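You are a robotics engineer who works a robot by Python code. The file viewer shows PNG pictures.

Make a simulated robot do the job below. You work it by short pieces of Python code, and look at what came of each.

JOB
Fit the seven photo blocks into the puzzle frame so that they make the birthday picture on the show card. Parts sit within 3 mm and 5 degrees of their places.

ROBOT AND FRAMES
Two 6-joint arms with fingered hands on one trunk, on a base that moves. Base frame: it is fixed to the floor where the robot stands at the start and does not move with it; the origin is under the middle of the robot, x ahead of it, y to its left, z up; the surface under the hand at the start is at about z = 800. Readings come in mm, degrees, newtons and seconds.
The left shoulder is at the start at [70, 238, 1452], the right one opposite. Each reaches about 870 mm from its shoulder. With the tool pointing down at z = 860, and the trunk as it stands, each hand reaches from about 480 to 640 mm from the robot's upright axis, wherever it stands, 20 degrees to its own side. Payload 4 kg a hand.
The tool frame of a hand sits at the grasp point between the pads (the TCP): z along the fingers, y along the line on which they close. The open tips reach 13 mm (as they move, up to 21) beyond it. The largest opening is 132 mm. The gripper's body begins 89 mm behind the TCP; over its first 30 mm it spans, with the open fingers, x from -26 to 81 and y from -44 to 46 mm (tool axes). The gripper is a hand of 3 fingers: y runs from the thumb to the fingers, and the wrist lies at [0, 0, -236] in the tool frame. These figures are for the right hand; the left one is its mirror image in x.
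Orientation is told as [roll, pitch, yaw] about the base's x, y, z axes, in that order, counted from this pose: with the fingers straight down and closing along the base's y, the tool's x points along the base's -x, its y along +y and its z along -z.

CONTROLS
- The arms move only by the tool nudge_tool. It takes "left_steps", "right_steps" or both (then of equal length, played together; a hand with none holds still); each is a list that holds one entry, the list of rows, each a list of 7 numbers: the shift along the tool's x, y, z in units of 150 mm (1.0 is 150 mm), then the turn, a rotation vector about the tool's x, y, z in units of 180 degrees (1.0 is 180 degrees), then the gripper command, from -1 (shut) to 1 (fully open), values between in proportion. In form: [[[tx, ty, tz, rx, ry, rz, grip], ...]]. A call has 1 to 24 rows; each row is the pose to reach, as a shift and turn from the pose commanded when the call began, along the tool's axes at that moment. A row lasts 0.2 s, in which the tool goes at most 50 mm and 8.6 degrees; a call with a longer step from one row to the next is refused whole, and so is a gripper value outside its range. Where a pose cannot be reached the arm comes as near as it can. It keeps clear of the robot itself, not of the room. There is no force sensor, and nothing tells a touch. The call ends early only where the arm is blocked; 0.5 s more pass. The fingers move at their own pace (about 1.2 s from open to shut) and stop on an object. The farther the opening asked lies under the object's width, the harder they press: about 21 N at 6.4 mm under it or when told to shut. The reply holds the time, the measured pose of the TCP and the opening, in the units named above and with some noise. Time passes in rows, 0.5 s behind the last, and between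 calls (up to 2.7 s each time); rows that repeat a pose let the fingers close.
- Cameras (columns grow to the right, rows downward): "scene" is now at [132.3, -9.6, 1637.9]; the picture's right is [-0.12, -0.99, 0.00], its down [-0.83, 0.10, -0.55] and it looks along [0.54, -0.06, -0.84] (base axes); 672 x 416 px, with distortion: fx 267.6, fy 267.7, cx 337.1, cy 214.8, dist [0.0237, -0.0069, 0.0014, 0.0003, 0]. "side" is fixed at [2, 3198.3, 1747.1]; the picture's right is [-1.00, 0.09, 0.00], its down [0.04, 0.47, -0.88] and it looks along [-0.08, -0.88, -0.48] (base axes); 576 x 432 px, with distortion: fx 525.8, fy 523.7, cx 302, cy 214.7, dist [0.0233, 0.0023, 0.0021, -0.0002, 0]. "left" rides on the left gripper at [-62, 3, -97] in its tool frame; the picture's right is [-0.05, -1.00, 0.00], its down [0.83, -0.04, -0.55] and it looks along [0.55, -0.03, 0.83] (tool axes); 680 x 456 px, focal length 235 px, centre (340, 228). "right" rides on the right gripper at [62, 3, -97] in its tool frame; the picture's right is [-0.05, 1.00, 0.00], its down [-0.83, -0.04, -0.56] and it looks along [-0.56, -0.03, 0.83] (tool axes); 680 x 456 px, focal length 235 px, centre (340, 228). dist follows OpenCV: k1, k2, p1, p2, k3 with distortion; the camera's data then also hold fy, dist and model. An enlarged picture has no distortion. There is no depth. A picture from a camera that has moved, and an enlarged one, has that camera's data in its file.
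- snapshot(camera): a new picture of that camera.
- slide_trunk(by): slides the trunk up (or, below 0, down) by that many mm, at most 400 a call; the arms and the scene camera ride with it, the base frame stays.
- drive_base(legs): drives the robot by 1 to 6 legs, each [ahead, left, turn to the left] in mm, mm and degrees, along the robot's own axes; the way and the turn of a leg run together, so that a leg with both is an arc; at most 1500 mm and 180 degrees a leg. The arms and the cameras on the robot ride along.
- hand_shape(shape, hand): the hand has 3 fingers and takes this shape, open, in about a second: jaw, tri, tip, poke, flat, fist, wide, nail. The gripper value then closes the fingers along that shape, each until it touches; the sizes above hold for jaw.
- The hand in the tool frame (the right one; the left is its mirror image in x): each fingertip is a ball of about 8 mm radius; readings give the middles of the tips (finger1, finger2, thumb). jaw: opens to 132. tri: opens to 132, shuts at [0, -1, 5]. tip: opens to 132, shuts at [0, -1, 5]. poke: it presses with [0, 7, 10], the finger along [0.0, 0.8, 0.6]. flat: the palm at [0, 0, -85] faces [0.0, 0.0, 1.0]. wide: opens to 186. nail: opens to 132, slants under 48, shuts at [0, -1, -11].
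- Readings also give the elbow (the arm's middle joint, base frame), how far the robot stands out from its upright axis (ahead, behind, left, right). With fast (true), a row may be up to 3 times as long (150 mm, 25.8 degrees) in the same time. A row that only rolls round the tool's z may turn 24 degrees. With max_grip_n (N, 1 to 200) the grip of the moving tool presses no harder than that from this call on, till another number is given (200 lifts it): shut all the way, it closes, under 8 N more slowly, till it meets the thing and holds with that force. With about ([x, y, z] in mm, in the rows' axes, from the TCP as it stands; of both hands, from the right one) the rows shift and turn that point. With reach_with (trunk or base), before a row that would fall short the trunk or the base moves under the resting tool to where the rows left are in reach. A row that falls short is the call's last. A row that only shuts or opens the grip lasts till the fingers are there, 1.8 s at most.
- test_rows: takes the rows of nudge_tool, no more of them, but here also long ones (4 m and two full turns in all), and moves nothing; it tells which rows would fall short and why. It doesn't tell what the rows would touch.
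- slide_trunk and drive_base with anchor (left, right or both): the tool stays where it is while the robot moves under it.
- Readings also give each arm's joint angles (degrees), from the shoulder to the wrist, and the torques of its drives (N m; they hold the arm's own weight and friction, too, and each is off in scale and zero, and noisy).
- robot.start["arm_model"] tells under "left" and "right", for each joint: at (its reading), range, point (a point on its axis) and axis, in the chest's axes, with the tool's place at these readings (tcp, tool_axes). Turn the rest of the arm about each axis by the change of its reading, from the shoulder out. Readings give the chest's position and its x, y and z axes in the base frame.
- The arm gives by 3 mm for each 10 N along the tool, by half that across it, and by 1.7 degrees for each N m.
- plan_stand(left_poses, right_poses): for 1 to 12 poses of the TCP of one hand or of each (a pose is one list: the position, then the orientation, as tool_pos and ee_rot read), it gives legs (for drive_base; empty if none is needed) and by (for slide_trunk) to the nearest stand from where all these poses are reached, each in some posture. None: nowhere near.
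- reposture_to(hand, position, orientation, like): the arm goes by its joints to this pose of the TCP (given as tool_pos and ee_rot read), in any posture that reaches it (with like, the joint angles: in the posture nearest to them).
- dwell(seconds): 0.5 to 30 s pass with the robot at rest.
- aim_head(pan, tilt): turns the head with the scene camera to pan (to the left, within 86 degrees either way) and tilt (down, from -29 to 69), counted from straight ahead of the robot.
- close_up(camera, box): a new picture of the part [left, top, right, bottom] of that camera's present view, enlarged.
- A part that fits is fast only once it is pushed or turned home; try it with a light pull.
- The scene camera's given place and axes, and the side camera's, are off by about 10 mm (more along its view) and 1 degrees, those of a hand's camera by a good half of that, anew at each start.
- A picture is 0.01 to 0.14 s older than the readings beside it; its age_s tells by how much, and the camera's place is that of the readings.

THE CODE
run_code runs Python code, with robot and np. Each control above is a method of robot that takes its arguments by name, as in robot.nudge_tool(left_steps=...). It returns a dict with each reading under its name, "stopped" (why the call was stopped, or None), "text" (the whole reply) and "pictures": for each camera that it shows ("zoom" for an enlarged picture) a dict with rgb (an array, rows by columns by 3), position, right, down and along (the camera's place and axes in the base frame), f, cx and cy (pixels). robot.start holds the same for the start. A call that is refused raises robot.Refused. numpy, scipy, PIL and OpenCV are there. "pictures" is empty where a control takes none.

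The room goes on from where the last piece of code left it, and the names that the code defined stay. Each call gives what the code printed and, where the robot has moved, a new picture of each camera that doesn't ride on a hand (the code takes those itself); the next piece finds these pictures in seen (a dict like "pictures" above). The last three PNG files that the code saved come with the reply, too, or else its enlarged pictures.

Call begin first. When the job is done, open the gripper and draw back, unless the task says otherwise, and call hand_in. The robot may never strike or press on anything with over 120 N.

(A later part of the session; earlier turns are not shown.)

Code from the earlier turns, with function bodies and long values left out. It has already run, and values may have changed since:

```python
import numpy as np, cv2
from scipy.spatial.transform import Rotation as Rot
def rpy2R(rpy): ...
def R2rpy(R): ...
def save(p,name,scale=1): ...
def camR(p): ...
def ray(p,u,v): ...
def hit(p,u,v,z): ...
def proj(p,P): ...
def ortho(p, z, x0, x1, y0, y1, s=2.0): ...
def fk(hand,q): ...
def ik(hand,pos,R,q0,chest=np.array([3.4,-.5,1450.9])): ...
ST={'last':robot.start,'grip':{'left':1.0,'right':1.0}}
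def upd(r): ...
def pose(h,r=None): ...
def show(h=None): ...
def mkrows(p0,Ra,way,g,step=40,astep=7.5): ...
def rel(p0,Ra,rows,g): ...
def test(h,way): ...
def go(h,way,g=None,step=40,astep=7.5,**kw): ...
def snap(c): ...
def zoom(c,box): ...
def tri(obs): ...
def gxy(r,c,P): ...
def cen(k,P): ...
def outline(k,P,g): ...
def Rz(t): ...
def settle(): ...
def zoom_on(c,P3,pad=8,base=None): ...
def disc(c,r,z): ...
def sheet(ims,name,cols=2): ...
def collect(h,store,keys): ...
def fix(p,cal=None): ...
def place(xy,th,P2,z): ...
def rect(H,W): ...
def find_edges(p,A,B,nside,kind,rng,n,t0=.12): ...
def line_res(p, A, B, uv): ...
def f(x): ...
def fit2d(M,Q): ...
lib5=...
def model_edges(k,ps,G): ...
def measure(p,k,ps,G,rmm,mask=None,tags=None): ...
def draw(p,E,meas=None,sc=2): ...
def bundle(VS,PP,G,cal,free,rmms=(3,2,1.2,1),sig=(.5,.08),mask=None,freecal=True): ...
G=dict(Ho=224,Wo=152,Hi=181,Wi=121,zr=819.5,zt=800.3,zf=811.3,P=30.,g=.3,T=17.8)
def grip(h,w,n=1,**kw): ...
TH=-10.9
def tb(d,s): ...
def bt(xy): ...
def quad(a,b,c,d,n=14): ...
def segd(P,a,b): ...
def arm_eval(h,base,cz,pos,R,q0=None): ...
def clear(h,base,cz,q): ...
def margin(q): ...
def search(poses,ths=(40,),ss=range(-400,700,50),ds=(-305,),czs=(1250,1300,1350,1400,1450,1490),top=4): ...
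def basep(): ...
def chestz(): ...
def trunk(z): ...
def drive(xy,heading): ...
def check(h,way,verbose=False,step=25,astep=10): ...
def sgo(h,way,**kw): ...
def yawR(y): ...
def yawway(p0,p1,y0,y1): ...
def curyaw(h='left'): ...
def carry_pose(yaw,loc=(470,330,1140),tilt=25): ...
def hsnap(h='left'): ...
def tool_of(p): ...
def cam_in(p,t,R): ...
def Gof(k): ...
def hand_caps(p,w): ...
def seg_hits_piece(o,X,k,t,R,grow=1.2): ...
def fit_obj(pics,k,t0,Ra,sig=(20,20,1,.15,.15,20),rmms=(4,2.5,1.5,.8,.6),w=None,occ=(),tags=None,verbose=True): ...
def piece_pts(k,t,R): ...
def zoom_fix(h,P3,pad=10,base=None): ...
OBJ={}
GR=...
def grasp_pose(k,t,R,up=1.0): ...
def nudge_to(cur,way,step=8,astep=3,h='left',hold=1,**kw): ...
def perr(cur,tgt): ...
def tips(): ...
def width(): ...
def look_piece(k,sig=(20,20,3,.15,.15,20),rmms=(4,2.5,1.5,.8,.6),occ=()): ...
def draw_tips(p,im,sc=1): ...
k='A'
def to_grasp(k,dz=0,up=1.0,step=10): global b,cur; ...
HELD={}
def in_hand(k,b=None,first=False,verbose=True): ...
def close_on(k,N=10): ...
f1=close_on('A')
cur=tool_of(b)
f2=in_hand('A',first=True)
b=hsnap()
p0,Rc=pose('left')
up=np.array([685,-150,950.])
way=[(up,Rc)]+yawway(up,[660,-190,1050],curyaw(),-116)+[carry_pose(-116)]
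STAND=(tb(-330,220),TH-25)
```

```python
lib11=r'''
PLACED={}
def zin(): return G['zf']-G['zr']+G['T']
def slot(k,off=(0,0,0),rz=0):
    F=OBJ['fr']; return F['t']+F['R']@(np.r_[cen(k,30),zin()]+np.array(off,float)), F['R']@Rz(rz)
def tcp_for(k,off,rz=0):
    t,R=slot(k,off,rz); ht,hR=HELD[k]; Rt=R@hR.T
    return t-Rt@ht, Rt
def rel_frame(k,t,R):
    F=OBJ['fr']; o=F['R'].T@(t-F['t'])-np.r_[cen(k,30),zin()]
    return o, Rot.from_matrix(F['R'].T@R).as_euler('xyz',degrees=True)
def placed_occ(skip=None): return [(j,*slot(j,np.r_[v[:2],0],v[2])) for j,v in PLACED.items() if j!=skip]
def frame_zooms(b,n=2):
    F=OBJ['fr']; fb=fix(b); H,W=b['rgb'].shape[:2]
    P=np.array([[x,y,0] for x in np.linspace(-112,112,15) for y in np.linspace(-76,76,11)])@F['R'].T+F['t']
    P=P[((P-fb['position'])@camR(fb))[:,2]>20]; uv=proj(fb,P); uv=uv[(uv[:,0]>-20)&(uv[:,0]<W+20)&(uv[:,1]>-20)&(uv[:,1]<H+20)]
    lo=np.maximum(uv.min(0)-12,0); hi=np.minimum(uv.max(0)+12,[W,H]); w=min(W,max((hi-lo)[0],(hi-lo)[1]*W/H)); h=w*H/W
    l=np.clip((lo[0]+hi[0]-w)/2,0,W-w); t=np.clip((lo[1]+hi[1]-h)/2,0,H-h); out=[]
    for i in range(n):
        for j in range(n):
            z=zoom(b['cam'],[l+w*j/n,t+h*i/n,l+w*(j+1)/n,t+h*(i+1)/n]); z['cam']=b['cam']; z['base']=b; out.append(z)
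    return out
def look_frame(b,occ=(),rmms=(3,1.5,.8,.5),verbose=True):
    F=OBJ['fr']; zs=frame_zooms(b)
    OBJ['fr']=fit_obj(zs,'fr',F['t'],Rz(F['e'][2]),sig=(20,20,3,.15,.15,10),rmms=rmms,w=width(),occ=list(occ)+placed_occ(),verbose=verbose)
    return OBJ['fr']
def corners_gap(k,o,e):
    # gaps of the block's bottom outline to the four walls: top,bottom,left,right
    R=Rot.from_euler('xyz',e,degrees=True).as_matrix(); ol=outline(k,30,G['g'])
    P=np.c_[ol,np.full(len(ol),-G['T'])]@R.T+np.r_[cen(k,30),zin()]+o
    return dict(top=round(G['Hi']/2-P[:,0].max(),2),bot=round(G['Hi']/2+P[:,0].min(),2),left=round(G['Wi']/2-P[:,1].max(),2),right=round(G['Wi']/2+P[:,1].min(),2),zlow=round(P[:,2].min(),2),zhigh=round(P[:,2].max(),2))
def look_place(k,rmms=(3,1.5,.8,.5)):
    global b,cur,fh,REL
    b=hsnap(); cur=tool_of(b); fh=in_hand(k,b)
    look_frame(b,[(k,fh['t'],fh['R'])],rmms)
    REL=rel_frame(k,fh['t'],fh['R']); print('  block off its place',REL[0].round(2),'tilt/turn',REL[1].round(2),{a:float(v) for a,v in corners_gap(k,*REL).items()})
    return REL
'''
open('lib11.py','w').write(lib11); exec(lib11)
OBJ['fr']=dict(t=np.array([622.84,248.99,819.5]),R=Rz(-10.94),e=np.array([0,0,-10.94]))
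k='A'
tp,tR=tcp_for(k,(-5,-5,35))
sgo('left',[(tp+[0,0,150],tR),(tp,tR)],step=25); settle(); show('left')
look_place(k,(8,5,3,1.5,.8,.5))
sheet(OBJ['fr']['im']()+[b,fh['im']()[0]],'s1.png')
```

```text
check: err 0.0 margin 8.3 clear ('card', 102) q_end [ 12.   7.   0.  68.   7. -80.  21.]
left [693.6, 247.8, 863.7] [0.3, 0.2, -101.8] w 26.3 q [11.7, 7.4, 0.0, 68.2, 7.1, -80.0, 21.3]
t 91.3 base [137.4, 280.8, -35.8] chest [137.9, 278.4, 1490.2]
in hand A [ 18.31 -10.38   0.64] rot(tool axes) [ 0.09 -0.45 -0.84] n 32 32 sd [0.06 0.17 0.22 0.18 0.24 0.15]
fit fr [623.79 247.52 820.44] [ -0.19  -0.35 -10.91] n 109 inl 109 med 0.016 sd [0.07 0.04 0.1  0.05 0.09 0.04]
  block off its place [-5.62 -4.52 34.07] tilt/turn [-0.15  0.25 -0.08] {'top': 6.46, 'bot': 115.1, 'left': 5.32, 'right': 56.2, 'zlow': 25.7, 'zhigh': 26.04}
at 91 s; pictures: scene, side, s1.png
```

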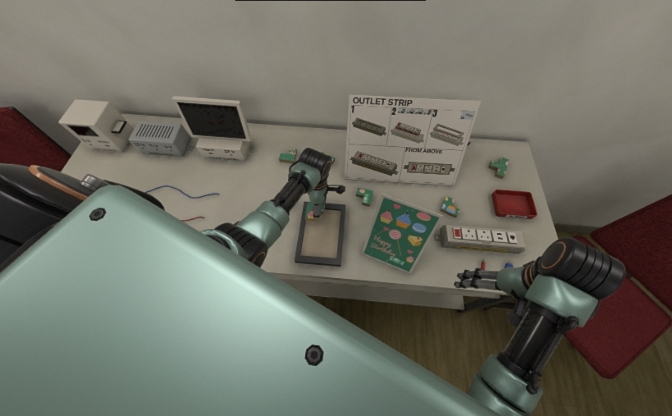

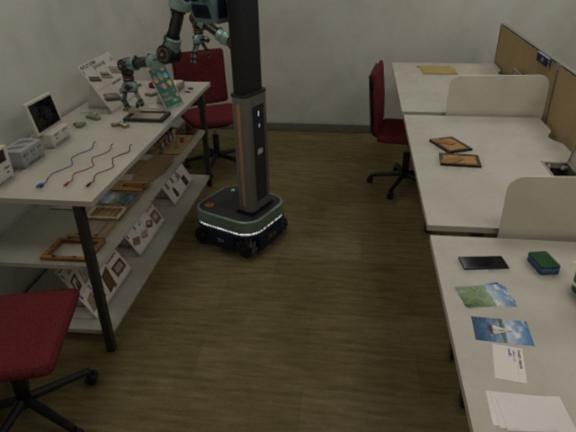

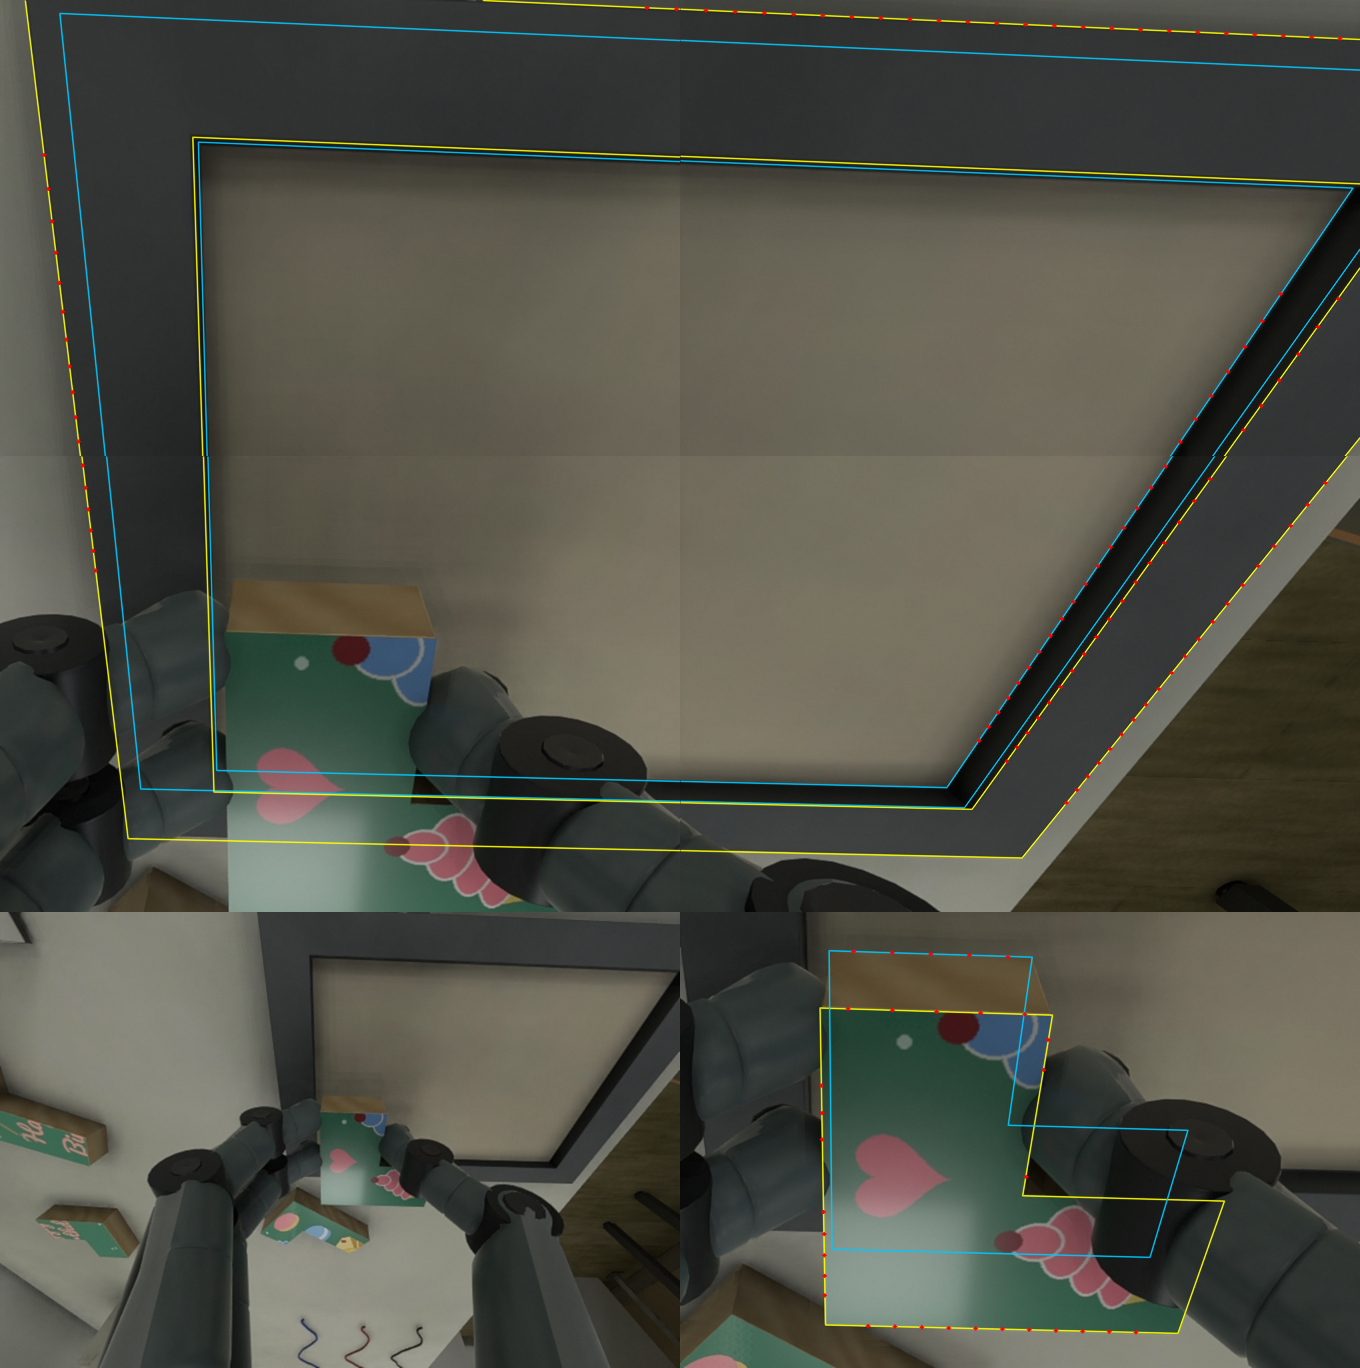

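```python
lib5=lib5.replace("N=max(4,int(np.linalg.norm(B-A)/5))","N=max(6,int(np.linalg.norm(B-A)/3))").replace("e=find_edges(p,A,B,n,kind,rng,N)","e=find_edges(p,A,B,n,kind,rng,N,max(2.5,rmm)/np.linalg.norm(B-A))")
open('lib5.py','w').write(lib5); exec(lib5)
def step_to(k,off,rz=0,step=6,via=()):
    way=[tcp_for(k,o,rz) for o in list(via)+[off]]
    r=nudge_to(cur,way,step=step); settle()
    return look_place(k)
step_to('A',(-2.5,-2.5,13))
step_to('A',(-2.5,-2.5,4.5),step=4)
sheet(OBJ['fr']['im']()+[zoom('scene',[285,185,365,235]),fh['im']()[0]],'s1.png')
```

```text
in hand A [ 18.26 -10.34   0.6 ] rot(tool axes) [ 0.17 -0.53 -0.83] n 55 55 sd [0.04 0.13 0.17 0.13 0.17 0.11]
fit fr [622.77 248.83 820.78] [ -0.09  -0.14 -10.94] n 109 inl 109 med 0.033 sd [0.05 0.14 0.08 0.05 0.06 0.05]
  block off its place [-3.04 -1.92 13.39] tilt/turn [-0.15 -0.36  0.01] {'top': 3.72, 'bot': 117.87, 'left': 2.76, 'right': 58.84, 'zlow': 4.9, 'zhigh': 5.43}
in hand A [ 18.29 -10.33   0.62] rot(tool axes) [ 0.14 -0.5  -0.78] n 57 56 sd [0.04 0.12 0.15 0.13 0.15 0.1 ]
fit fr [623.49 247.87 820.46] [ -0.14   0.   -11.03] n 100 inl 100 med 0.03 sd [0.05 0.14 0.08 0.05 0.05 0.05]
  block off its place [-2.37 -2.04  5.59] tilt/turn [ 0.4  -0.29 -0.03] {'top': 3.07, 'bot': 118.51, 'left': 2.7, 'right': 58.87, 'zlow': -2.88, 'zhigh': -2.32}
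at 95 s; pictures: scene, side, s1.png
```

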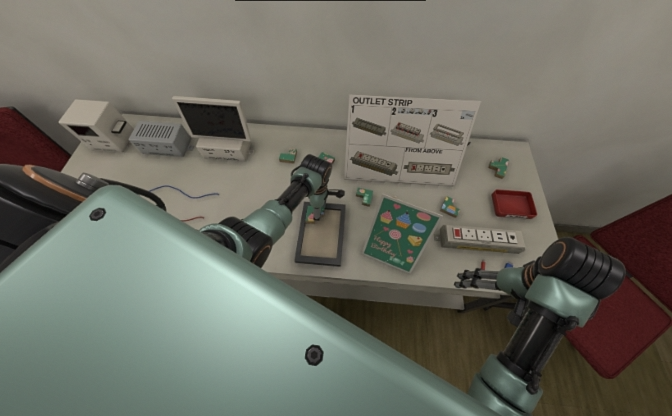

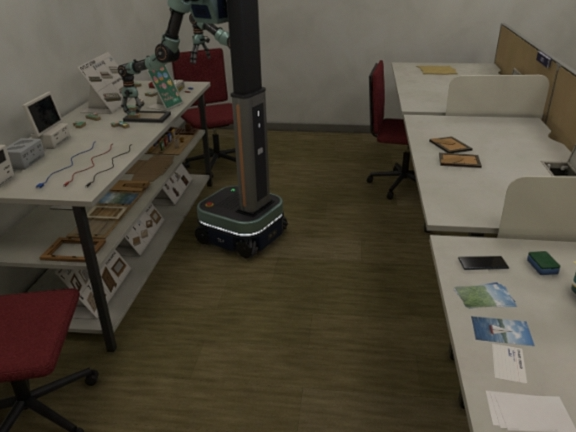

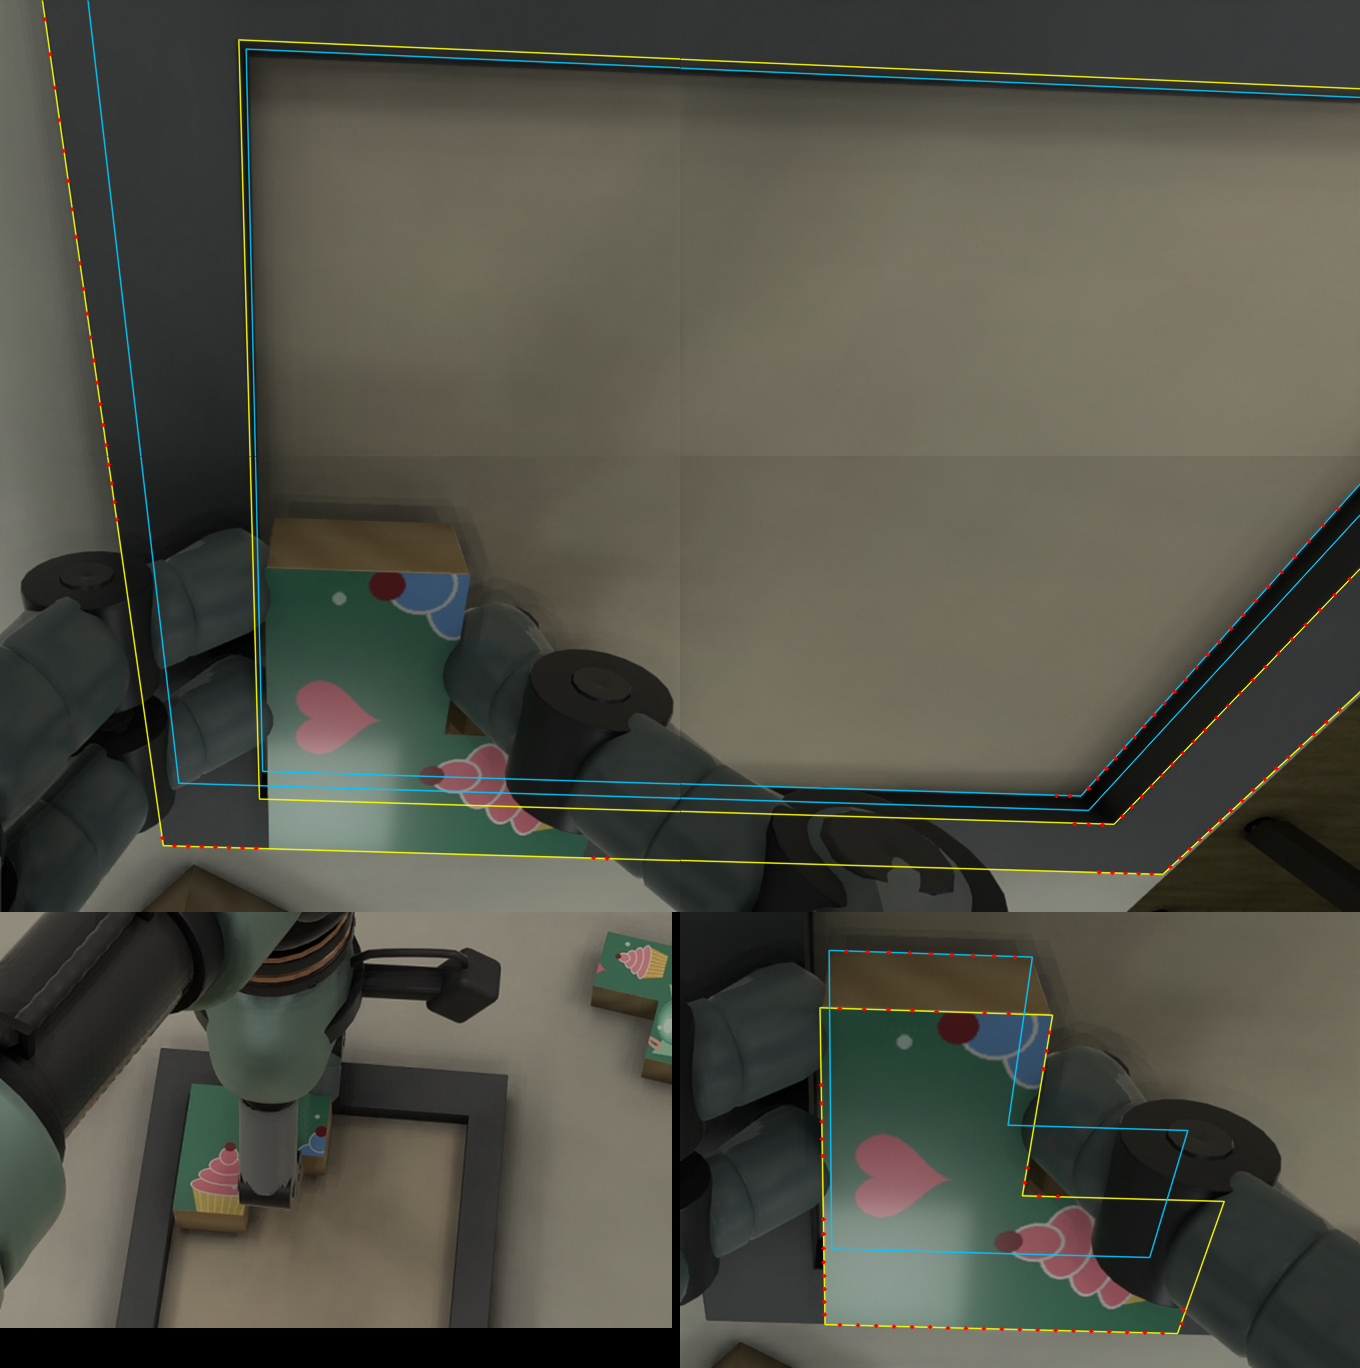

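```python
def shift(k,off,rz=None,step=3,via=(),level=False):
    # pure shift of the held block (and an optional turn about its centre), from the last measurement
    F=OBJ['fr']; way=[]
    for o in list(via)+[off]:
        d=F['R']@(np.array(o,float)-REL[0]); dR=np.eye(3)
        e=np.zeros(3)
        if rz is not None: e[2]=rz-REL[1][2]
        if level: e[:2]=-REL[1][:2]
        dR=F['R']@Rot.from_euler('xyz',e,degrees=True).as_matrix()@F['R'].T
        way.append((fh['t']+d+dR@(cur[0]-fh['t']),dR@cur[1]))
    nudge_to(cur,way,step=step); settle()
    return look_place(k,(2,1,.5))
shift('A',(-0.8,-0.8,3.6))
print(ST['last']['left_joint torques'])
```

```text
in hand A [ 18.31 -10.53   0.68] rot(tool axes) [-0.25 -0.86 -0.59] n 57 56 sd [0.04 0.11 0.14 0.13 0.14 0.09]
fit fr [623.86 248.63 820.  ] [ -0.2   -0.02 -11.11] n 101 inl 100 med 0.037 sd [0.05 0.12 0.08 0.06 0.04 0.05]
  block off its place [-0.67 -1.07  3.86] tilt/turn [-0.18 -0.38 -0.26] {'top': 1.24, 'bot': 120.23, 'left': 1.76, 'right': 59.57, 'zlow': -4.64, 'zhigh': -4.07}
[9.27, 3.03, -1.22, 4.49, -0.19, 0.01, 0.13]
at 97 s; pictures: scene, side, 196_zoom.png, 197_zoom.png, 198_zoom.png
```

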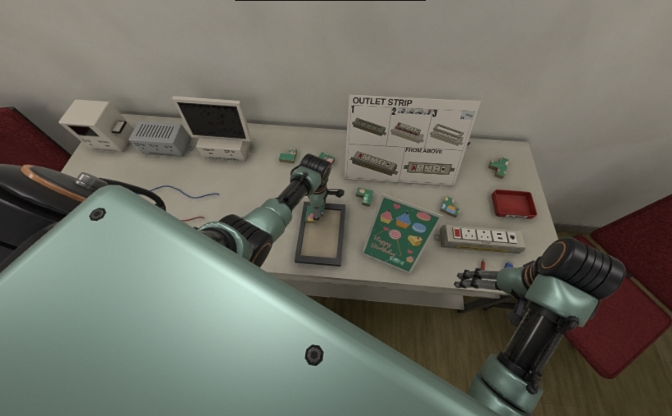

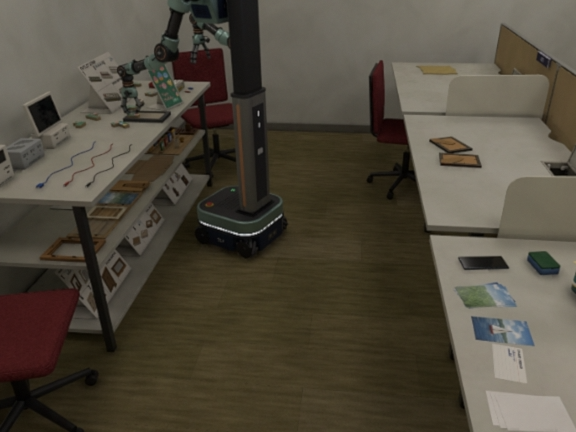

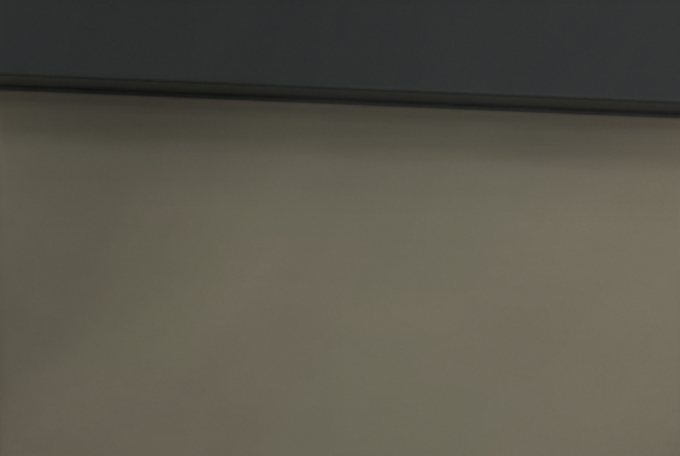

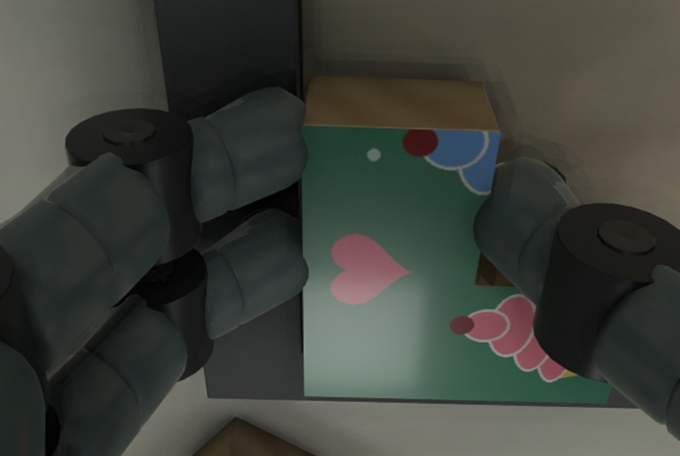

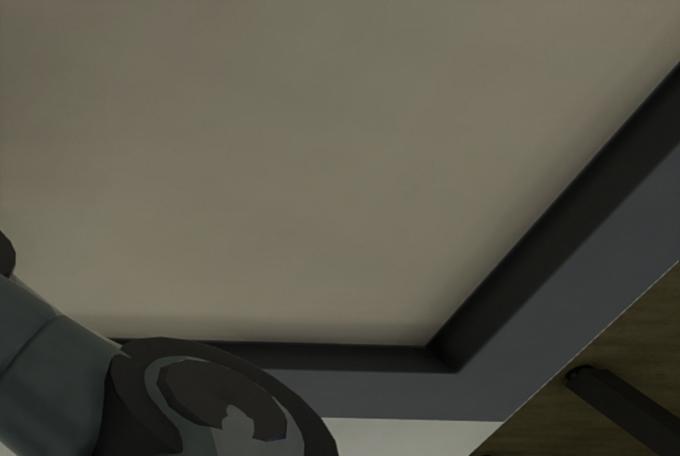

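```python
zs0=zoom('scene',[285,195,365,275])
shift('A',(0.5,0.5,4.2),rz=0)
zs1=zoom('scene',[285,195,365,275])
def imshift(a,b_,box):
    l,t,r,bt_=box; A=cv2.cvtColor(a['rgb'][t:bt_,l:r].astype(np.uint8),cv2.COLOR_RGB2GRAY).astype(np.float32); B_=cv2.cvtColor(b_['rgb'][t:bt_,l:r].astype(np.uint8),cv2.COLOR_RGB2GRAY).astype(np.float32)
    w=np.eye(2,3,dtype=np.float32); _,w=cv2.findTransformECC(A,B_,w,cv2.MOTION_TRANSLATION); return w[:,2].round(2)
print(imshift(zs0,zs1,(150,280,500,400)))
sheet([zs0,zs1,fh['im']()[0],b],'s1.png')
```

```text
in hand A [ 18.3  -10.59   0.69] rot(tool axes) [-0.24 -0.65 -0.62] n 56 56 sd [0.04 0.13 0.17 0.13 0.17 0.12]
fit fr [622.55 248.74 820.24] [ -0.03  -0.03 -11.01] n 45 inl 45 med 0.01 sd [0.32 0.64 0.68 0.15 0.05 0.06]
  block off its place [-0.23 -0.79  4.98] tilt/turn [-0.15 -0.41 -0.34] {'top': 0.76, 'bot': 120.67, 'left': 1.43, 'right': 59.82, 'zlow': -3.52, 'zhigh': -2.95}
[ 0.04 -0.15]
at 98 s; pictures: scene, side, s1.png
```

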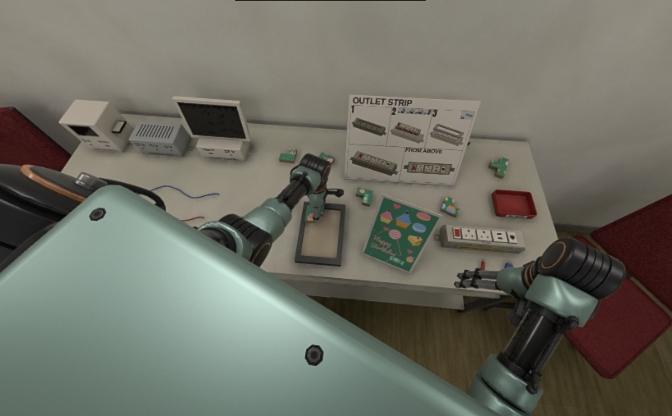

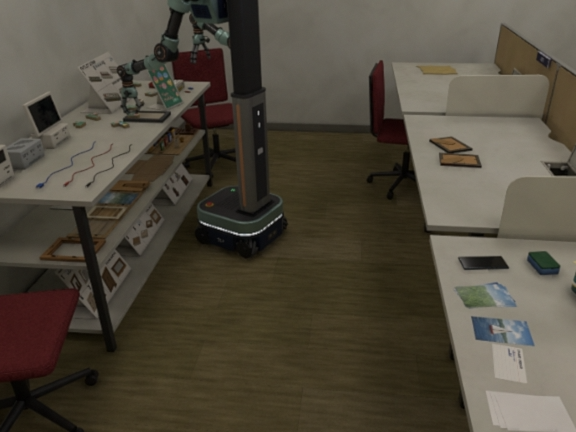

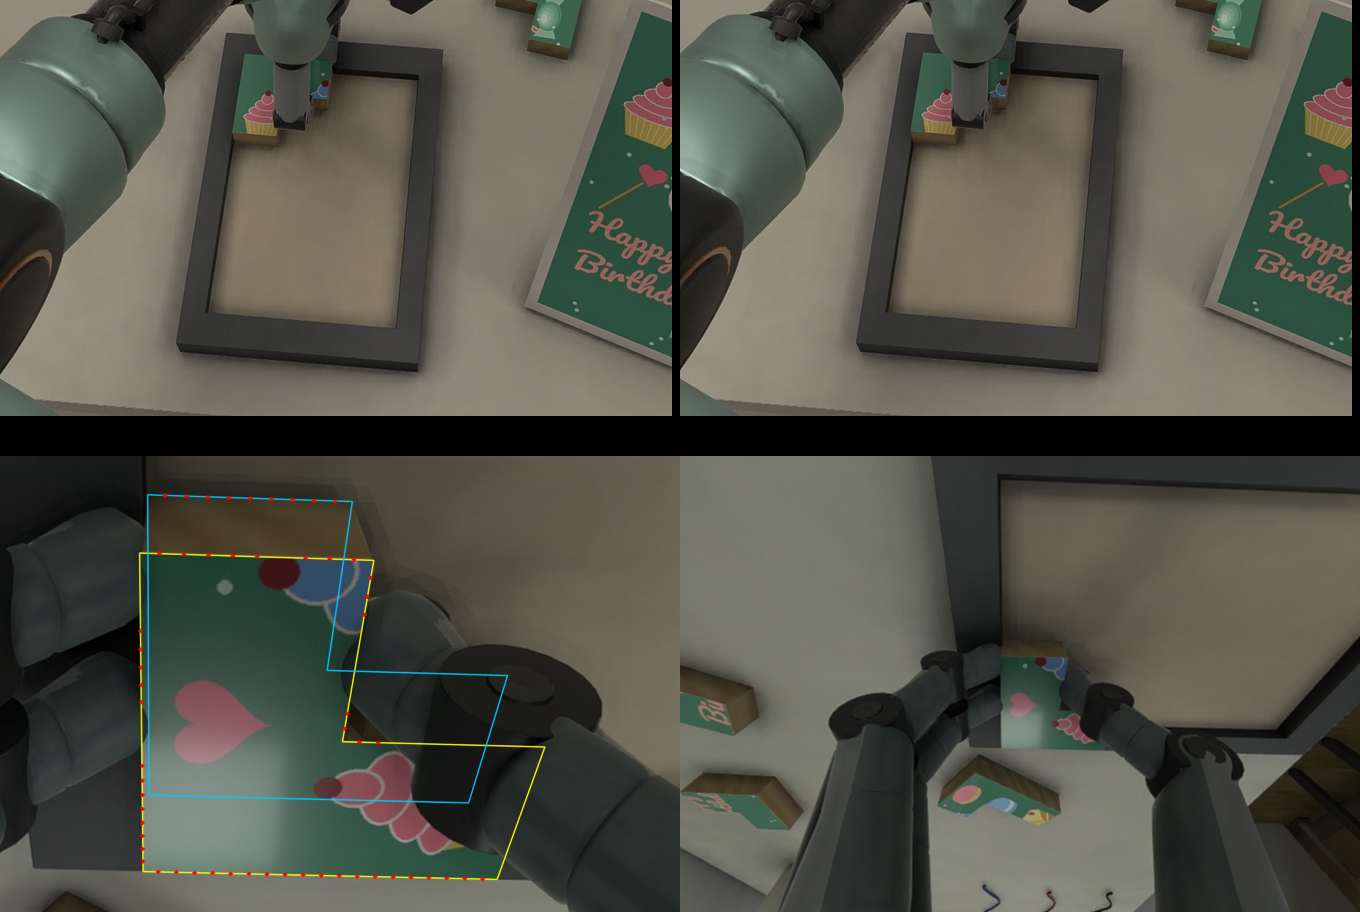

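```python
lib5=lib5.replace("rng=float(np.clip(rmm*p['f']/dist,2.5,25))","rng=float(np.clip(rmm*p['f']/max(40,-v@np.array(p['along'])),2.5,40))"); open('lib5.py','w').write(lib5); exec(lib5)
import inspect
def shift(k,off,rz=None,step=3,via=(),level=False):
    F=OBJ['fr']; way=[]
    for o in list(via)+[off]:
        d=F['R']@(np.array(o,float)-REL[0]); e=np.zeros(3)
        if rz is not None: e[2]=rz-REL[1][2]
        if level: e[:2]=-REL[1][:2]
        dR=F['R']@Rot.from_euler('xyz',e,degrees=True).as_matrix()@F['R'].T
        way.append((fh['t']+d+dR@(cur[0]-fh['t']),dR@cur[1]))
    nudge_to(cur,way,step=step); settle()
    return look_place(k,(4,2.5,1.5,.8,.5))
look_place('A',(4,2.5,1.5,.8,.5))
sheet(OBJ['fr']['im'](),'s1.png')
```

```text
in hand A [ 18.27 -10.59   0.65] rot(tool axes) [-0.24 -0.68 -0.62] n 56 56 sd [0.04 0.13 0.17 0.13 0.17 0.11]
fit fr [622.1  247.84 821.2 ] [ -0.1   -0.02 -11.03] n 92 inl 86 med 0.024 sd [0.05 0.11 0.08 0.07 0.05 0.05]
  block off its place [0.03 0.15 4.11] tilt/turn [-0.11 -0.41 -0.32] {'top': 0.51, 'bot': 120.93, 'left': 0.49, 'right': 60.78, 'zlow': -4.38, 'zhigh': -3.84}
at 98 s; pictures: s1.png
```

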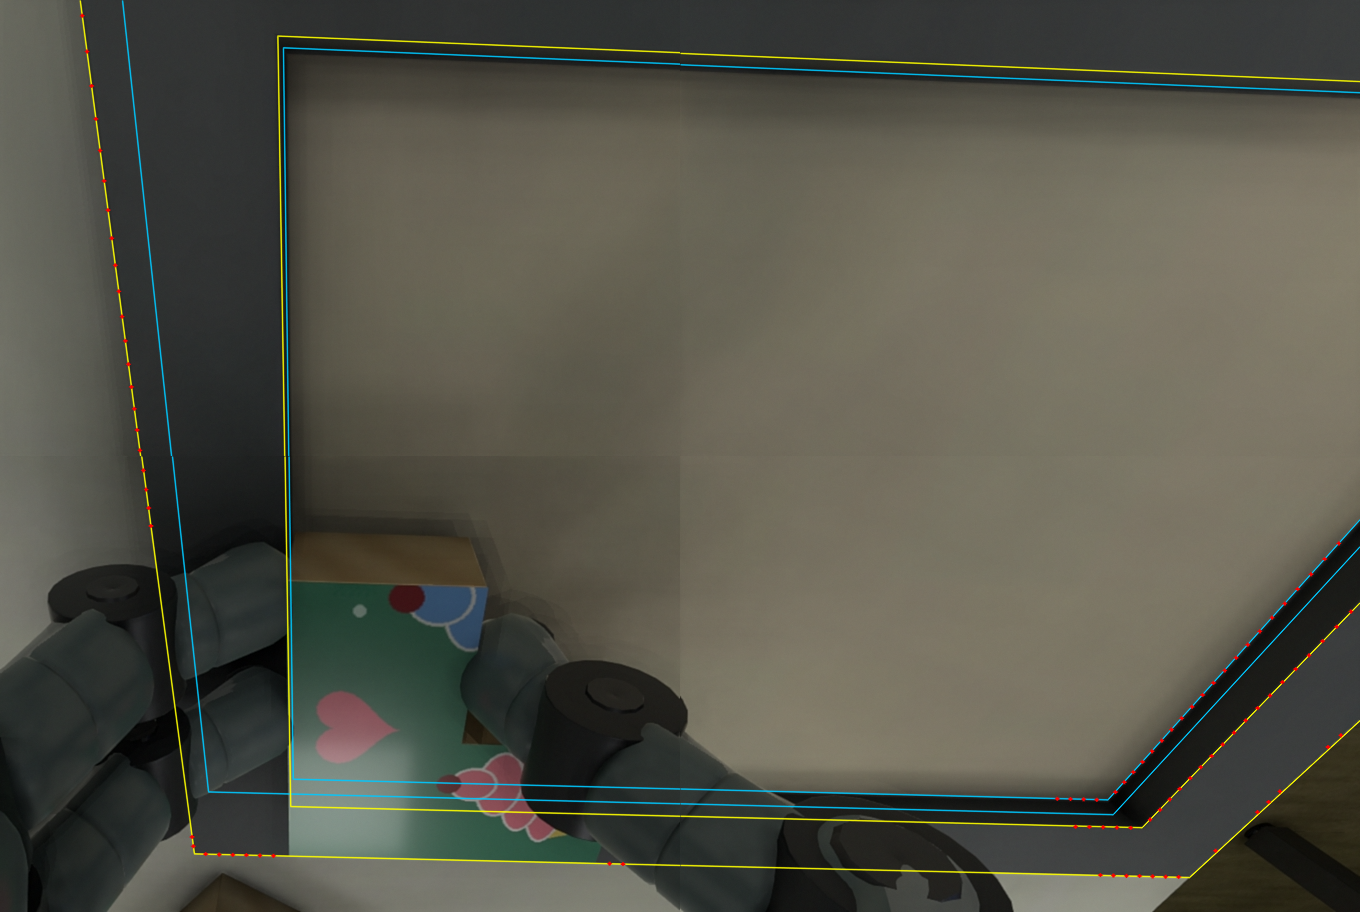

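```python
F=OBJ['fr']; E=model_edges('fr',(0,0,0),Gof('fr')); ims=[]
for box in ([290,0,403,76],[285,140,398,216],[540,230,653,306]):
    z=zoom('left',box); z['cam']='left'
    im=np.clip(z['rgb'].astype(float)*2.2,0,255).astype(np.uint8); z2=dict(z,rgb=im)
    ims+= [im,draw(cam_in(fix(z2),F['t'],F['R']),E,None,1)]
sheet(ims,'s1.png')
print(cam_in(fix(b),F['t'],F['R'])['position'])
```

```text
[ 82.30680923 -47.16772816 104.33129815]
at 98 s; pictures: s1.png
```

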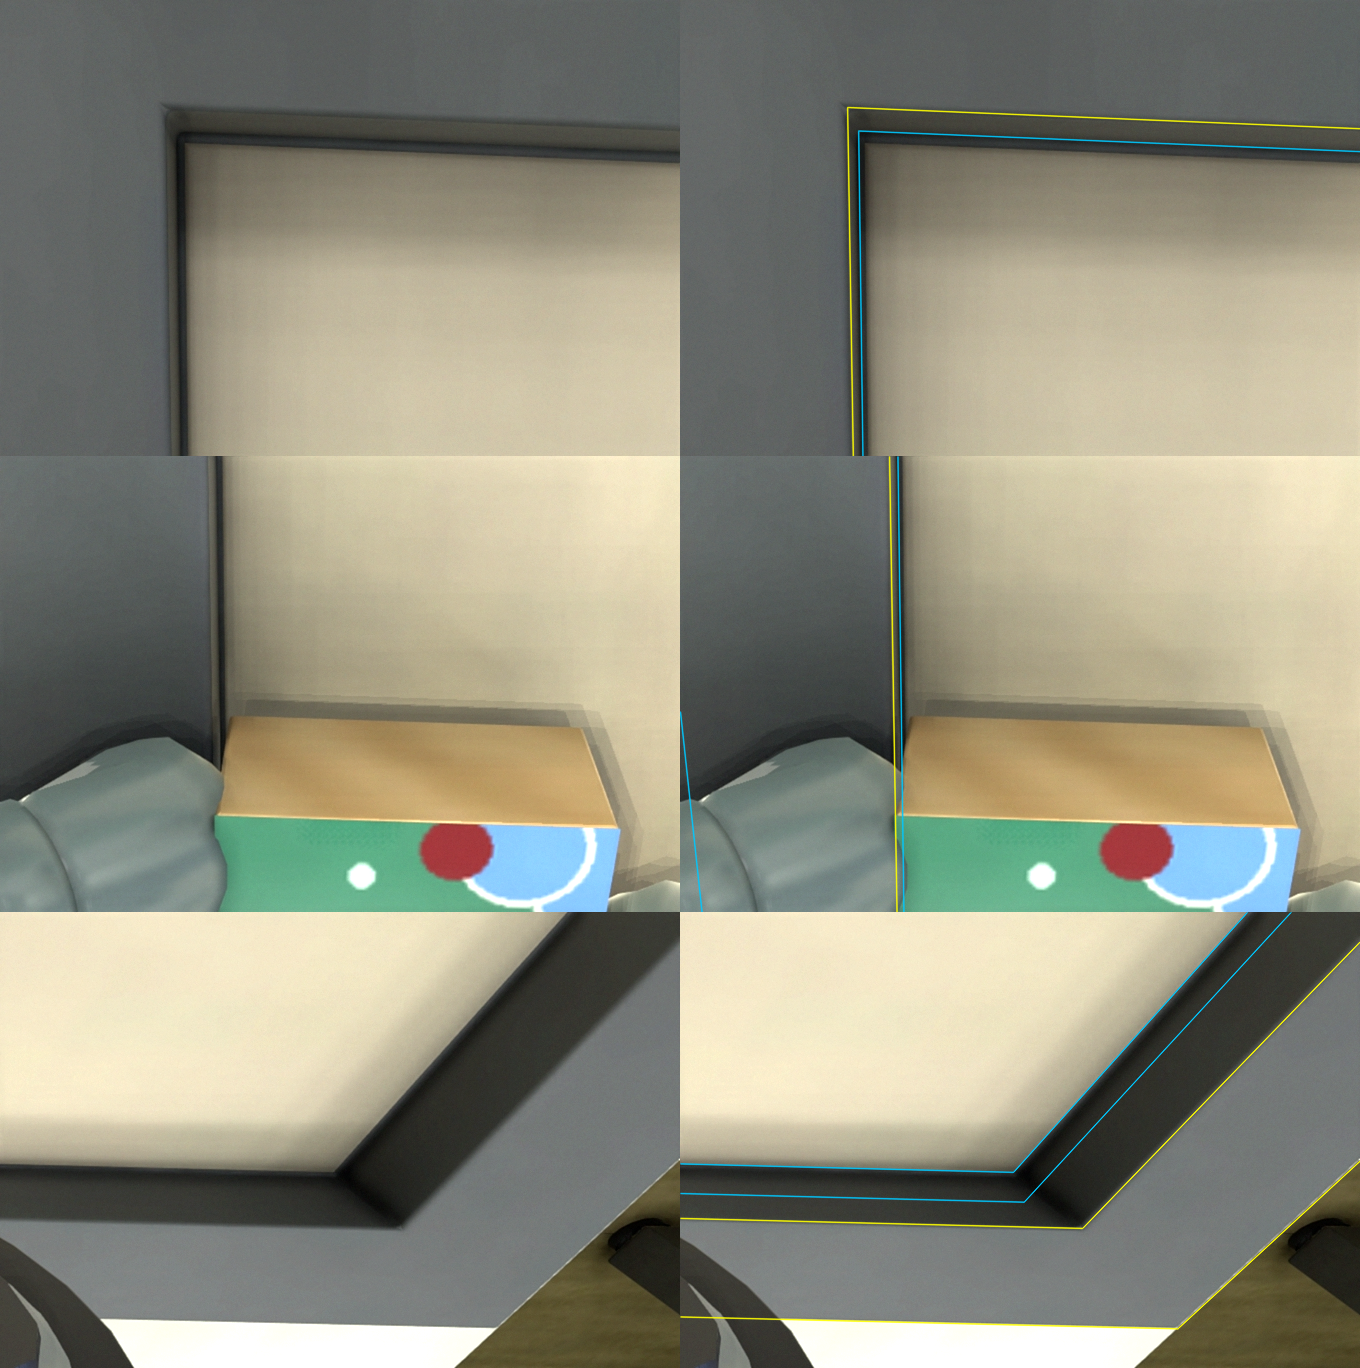

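```python
lib5=lib5.replace("add(place(ps,ps[2],rect(G['Hi'],G['Wi']),G['zf']),'ib',-1)","add(place(ps,ps[2],rect(G['Hi']-1,G['Wi']-1),G['zf']),'ib',-1)").replace("if c<.15: continue","if c<.02: continue"); open('lib5.py','w').write(lib5); exec(lib5)
# refit the floor height with the liner's inset
zsf=frame_zooms(b); F=OBJ['fr']
for dz in (-8.2,-7.9,-7.6,-7.3):
    G['zf']=G['zr']+dz; print(dz,end=' '); fit_obj(zsf,'fr',F['t'],F['R'],sig=(20,20,3,.15,.15,10),rmms=(1,.5),w=width(),occ=[('A',fh['t'],fh['R'])])
```

```text
-8.2 fit fr [622.18 247.85 821.16] [ -0.05   0.04 -11.03] n 149 inl 127 med 0.037 sd [0.03 0.04 0.06 0.07 0.02 0.02]
-7.9 fit fr [622.17 247.9  821.16] [ -0.08   0.03 -11.03] n 154 inl 149 med 0.029 sd [0.02 0.03 0.05 0.06 0.02 0.02]
-7.6 fit fr [622.17 247.92 821.04] [ -0.06  -0.02 -11.03] n 154 inl 154 med 0.019 sd [0.02 0.03 0.05 0.06 0.02 0.02]
-7.3 fit fr [622.19 247.92 820.87] [  0.02  -0.07 -11.05] n 155 inl 137 med 0.023 sd [0.02 0.03 0.05 0.06 0.02 0.02]
at 98 s; pictures: 221_zoom.png, 222_zoom.png, 223_zoom.png
```

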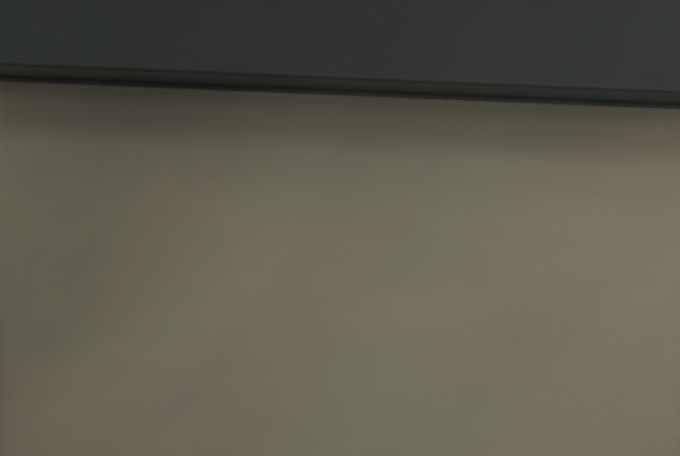

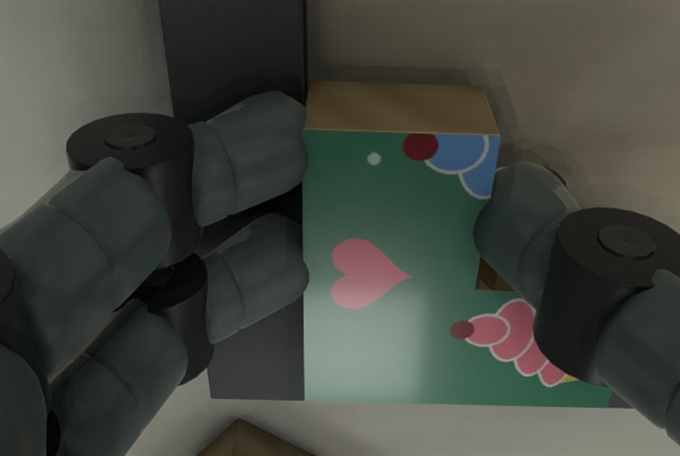

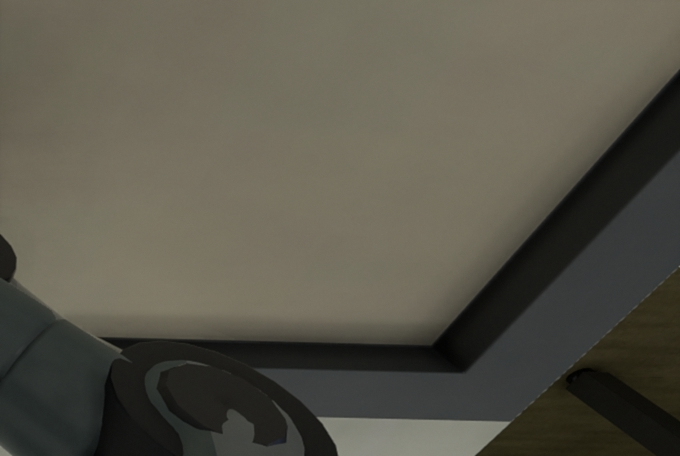

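```python
G['zf']=G['zr']-7.6
look_place('A',(2.5,1.5,.8,.5))
shift('A',(0.6,0.6,3.2),rz=0)
def release(k,extra=9,lift=40):
    global b,cur
    grip('left',GR[k][3]+extra); settle()
    PLACED[k]=np.r_[REL[0][:2],REL[1][2]]
    survey([k])
    nudge_to(cur,[(cur[0]+[0,0,14],cur[1]),(cur[0]+[0,0,lift],cur[1])],step=9); settle()
    return survey()
FP={}
def survey(keys=None,rmms=(2,1.2,.7,.4)):
    global b,cur
    b=hsnap(); cur=tool_of(b); look_frame(b,rmms=(4,2.5,1.5,.8,.5))
    for k in (keys or list(PLACED)):
        v=PLACED[k]; t,R=slot(k,np.r_[v[:2],0],v[2]); z=zoom_fix('left',piece_pts(k,t,R),base=b)
        if z is None: print(' ',k,'not in view'); continue
        f=fit_obj([z],k,t,R,sig=(3,3,1,.7,.7,3),rmms=rmms,w=width(),occ=placed_occ(k),tags=['pt'],verbose=False); FP[k]=f
        o,e=rel_frame(k,f['t'],f['R']); print(' ',k,'off',o.round(2),'rot',e.round(2),'n',f['n'],f['inl'],'sd',f['sd'].round(2))
        if f['inl']>20 and f['sd'][:2].max()<.3 and f['inl']>.75*f['n']: PLACED[k]=np.r_[o[:2],e[2]]
release('A')
sheet([b,FP['A']['im']()[0],zoom('scene',[285,195,365,275])],'s1.png')
```

```text
in hand A [ 18.25 -10.59   0.62] rot(tool axes) [-0.23 -0.7  -0.64] n 57 56 sd [0.04 0.11 0.14 0.13 0.14 0.09]
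fit fr [622.18 247.91 821.03] [ -0.04  -0.02 -11.03] n 155 inl 155 med 0.018 sd [0.02 0.03 0.05 0.06 0.02 0.02]
  block off its place [-0.04  0.06  3.68] tilt/turn [-0.19 -0.4  -0.3 ] {'top': 0.58, 'bot': 120.86, 'left': 0.61, 'right': 60.67, 'zlow': -4.24, 'zhigh': -3.64}
in hand A [ 18.18 -10.6    0.69] rot(tool axes) [-0.21 -0.81 -0.56] n 55 55 sd [0.04 0.13 0.17 0.13 0.17 0.11]
fit fr [624.   248.79 819.86] [  0.    -0.03 -11.  ] n 148 inl 148 med 0.017 sd [0.02 0.03 0.05 0.06 0.02 0.02]
  block off its place [0.62 0.75 3.59] tilt/turn [-0.43 -0.44  0.06] {'top': 0.01, 'bot': 121.54, 'left': 0.16, 'right': 61.41, 'zlow': -4.47, 'zhigh': -3.56}
fit fr [621.85 248.41 819.95] [ -0.     0.03 -10.83] n 180 inl 180 med 0.019 sd [0.02 0.03 0.05 0.06 0.01 0.02]
  A off [-0.08  0.19  0.43] rot [-0.13 -0.19 -0.36] n 57 57 sd [0.04 0.11 0.14 0.12 0.16 0.09]
fit fr [623.8  248.14 820.02] [-1.400e-01 -1.000e-02 -1.093e+01] n 282 inl 271 med 0.027 sd [0.02 0.02 0.03 0.03 0.02 0.01]
  A off [-0.14  0.17  0.61] rot [-0.25 -0.07 -0.28] n 57 57 sd [0.03 0.1  0.19 0.15 0.21 0.09]
at 103 s; pictures: scene, side, s1.png
```

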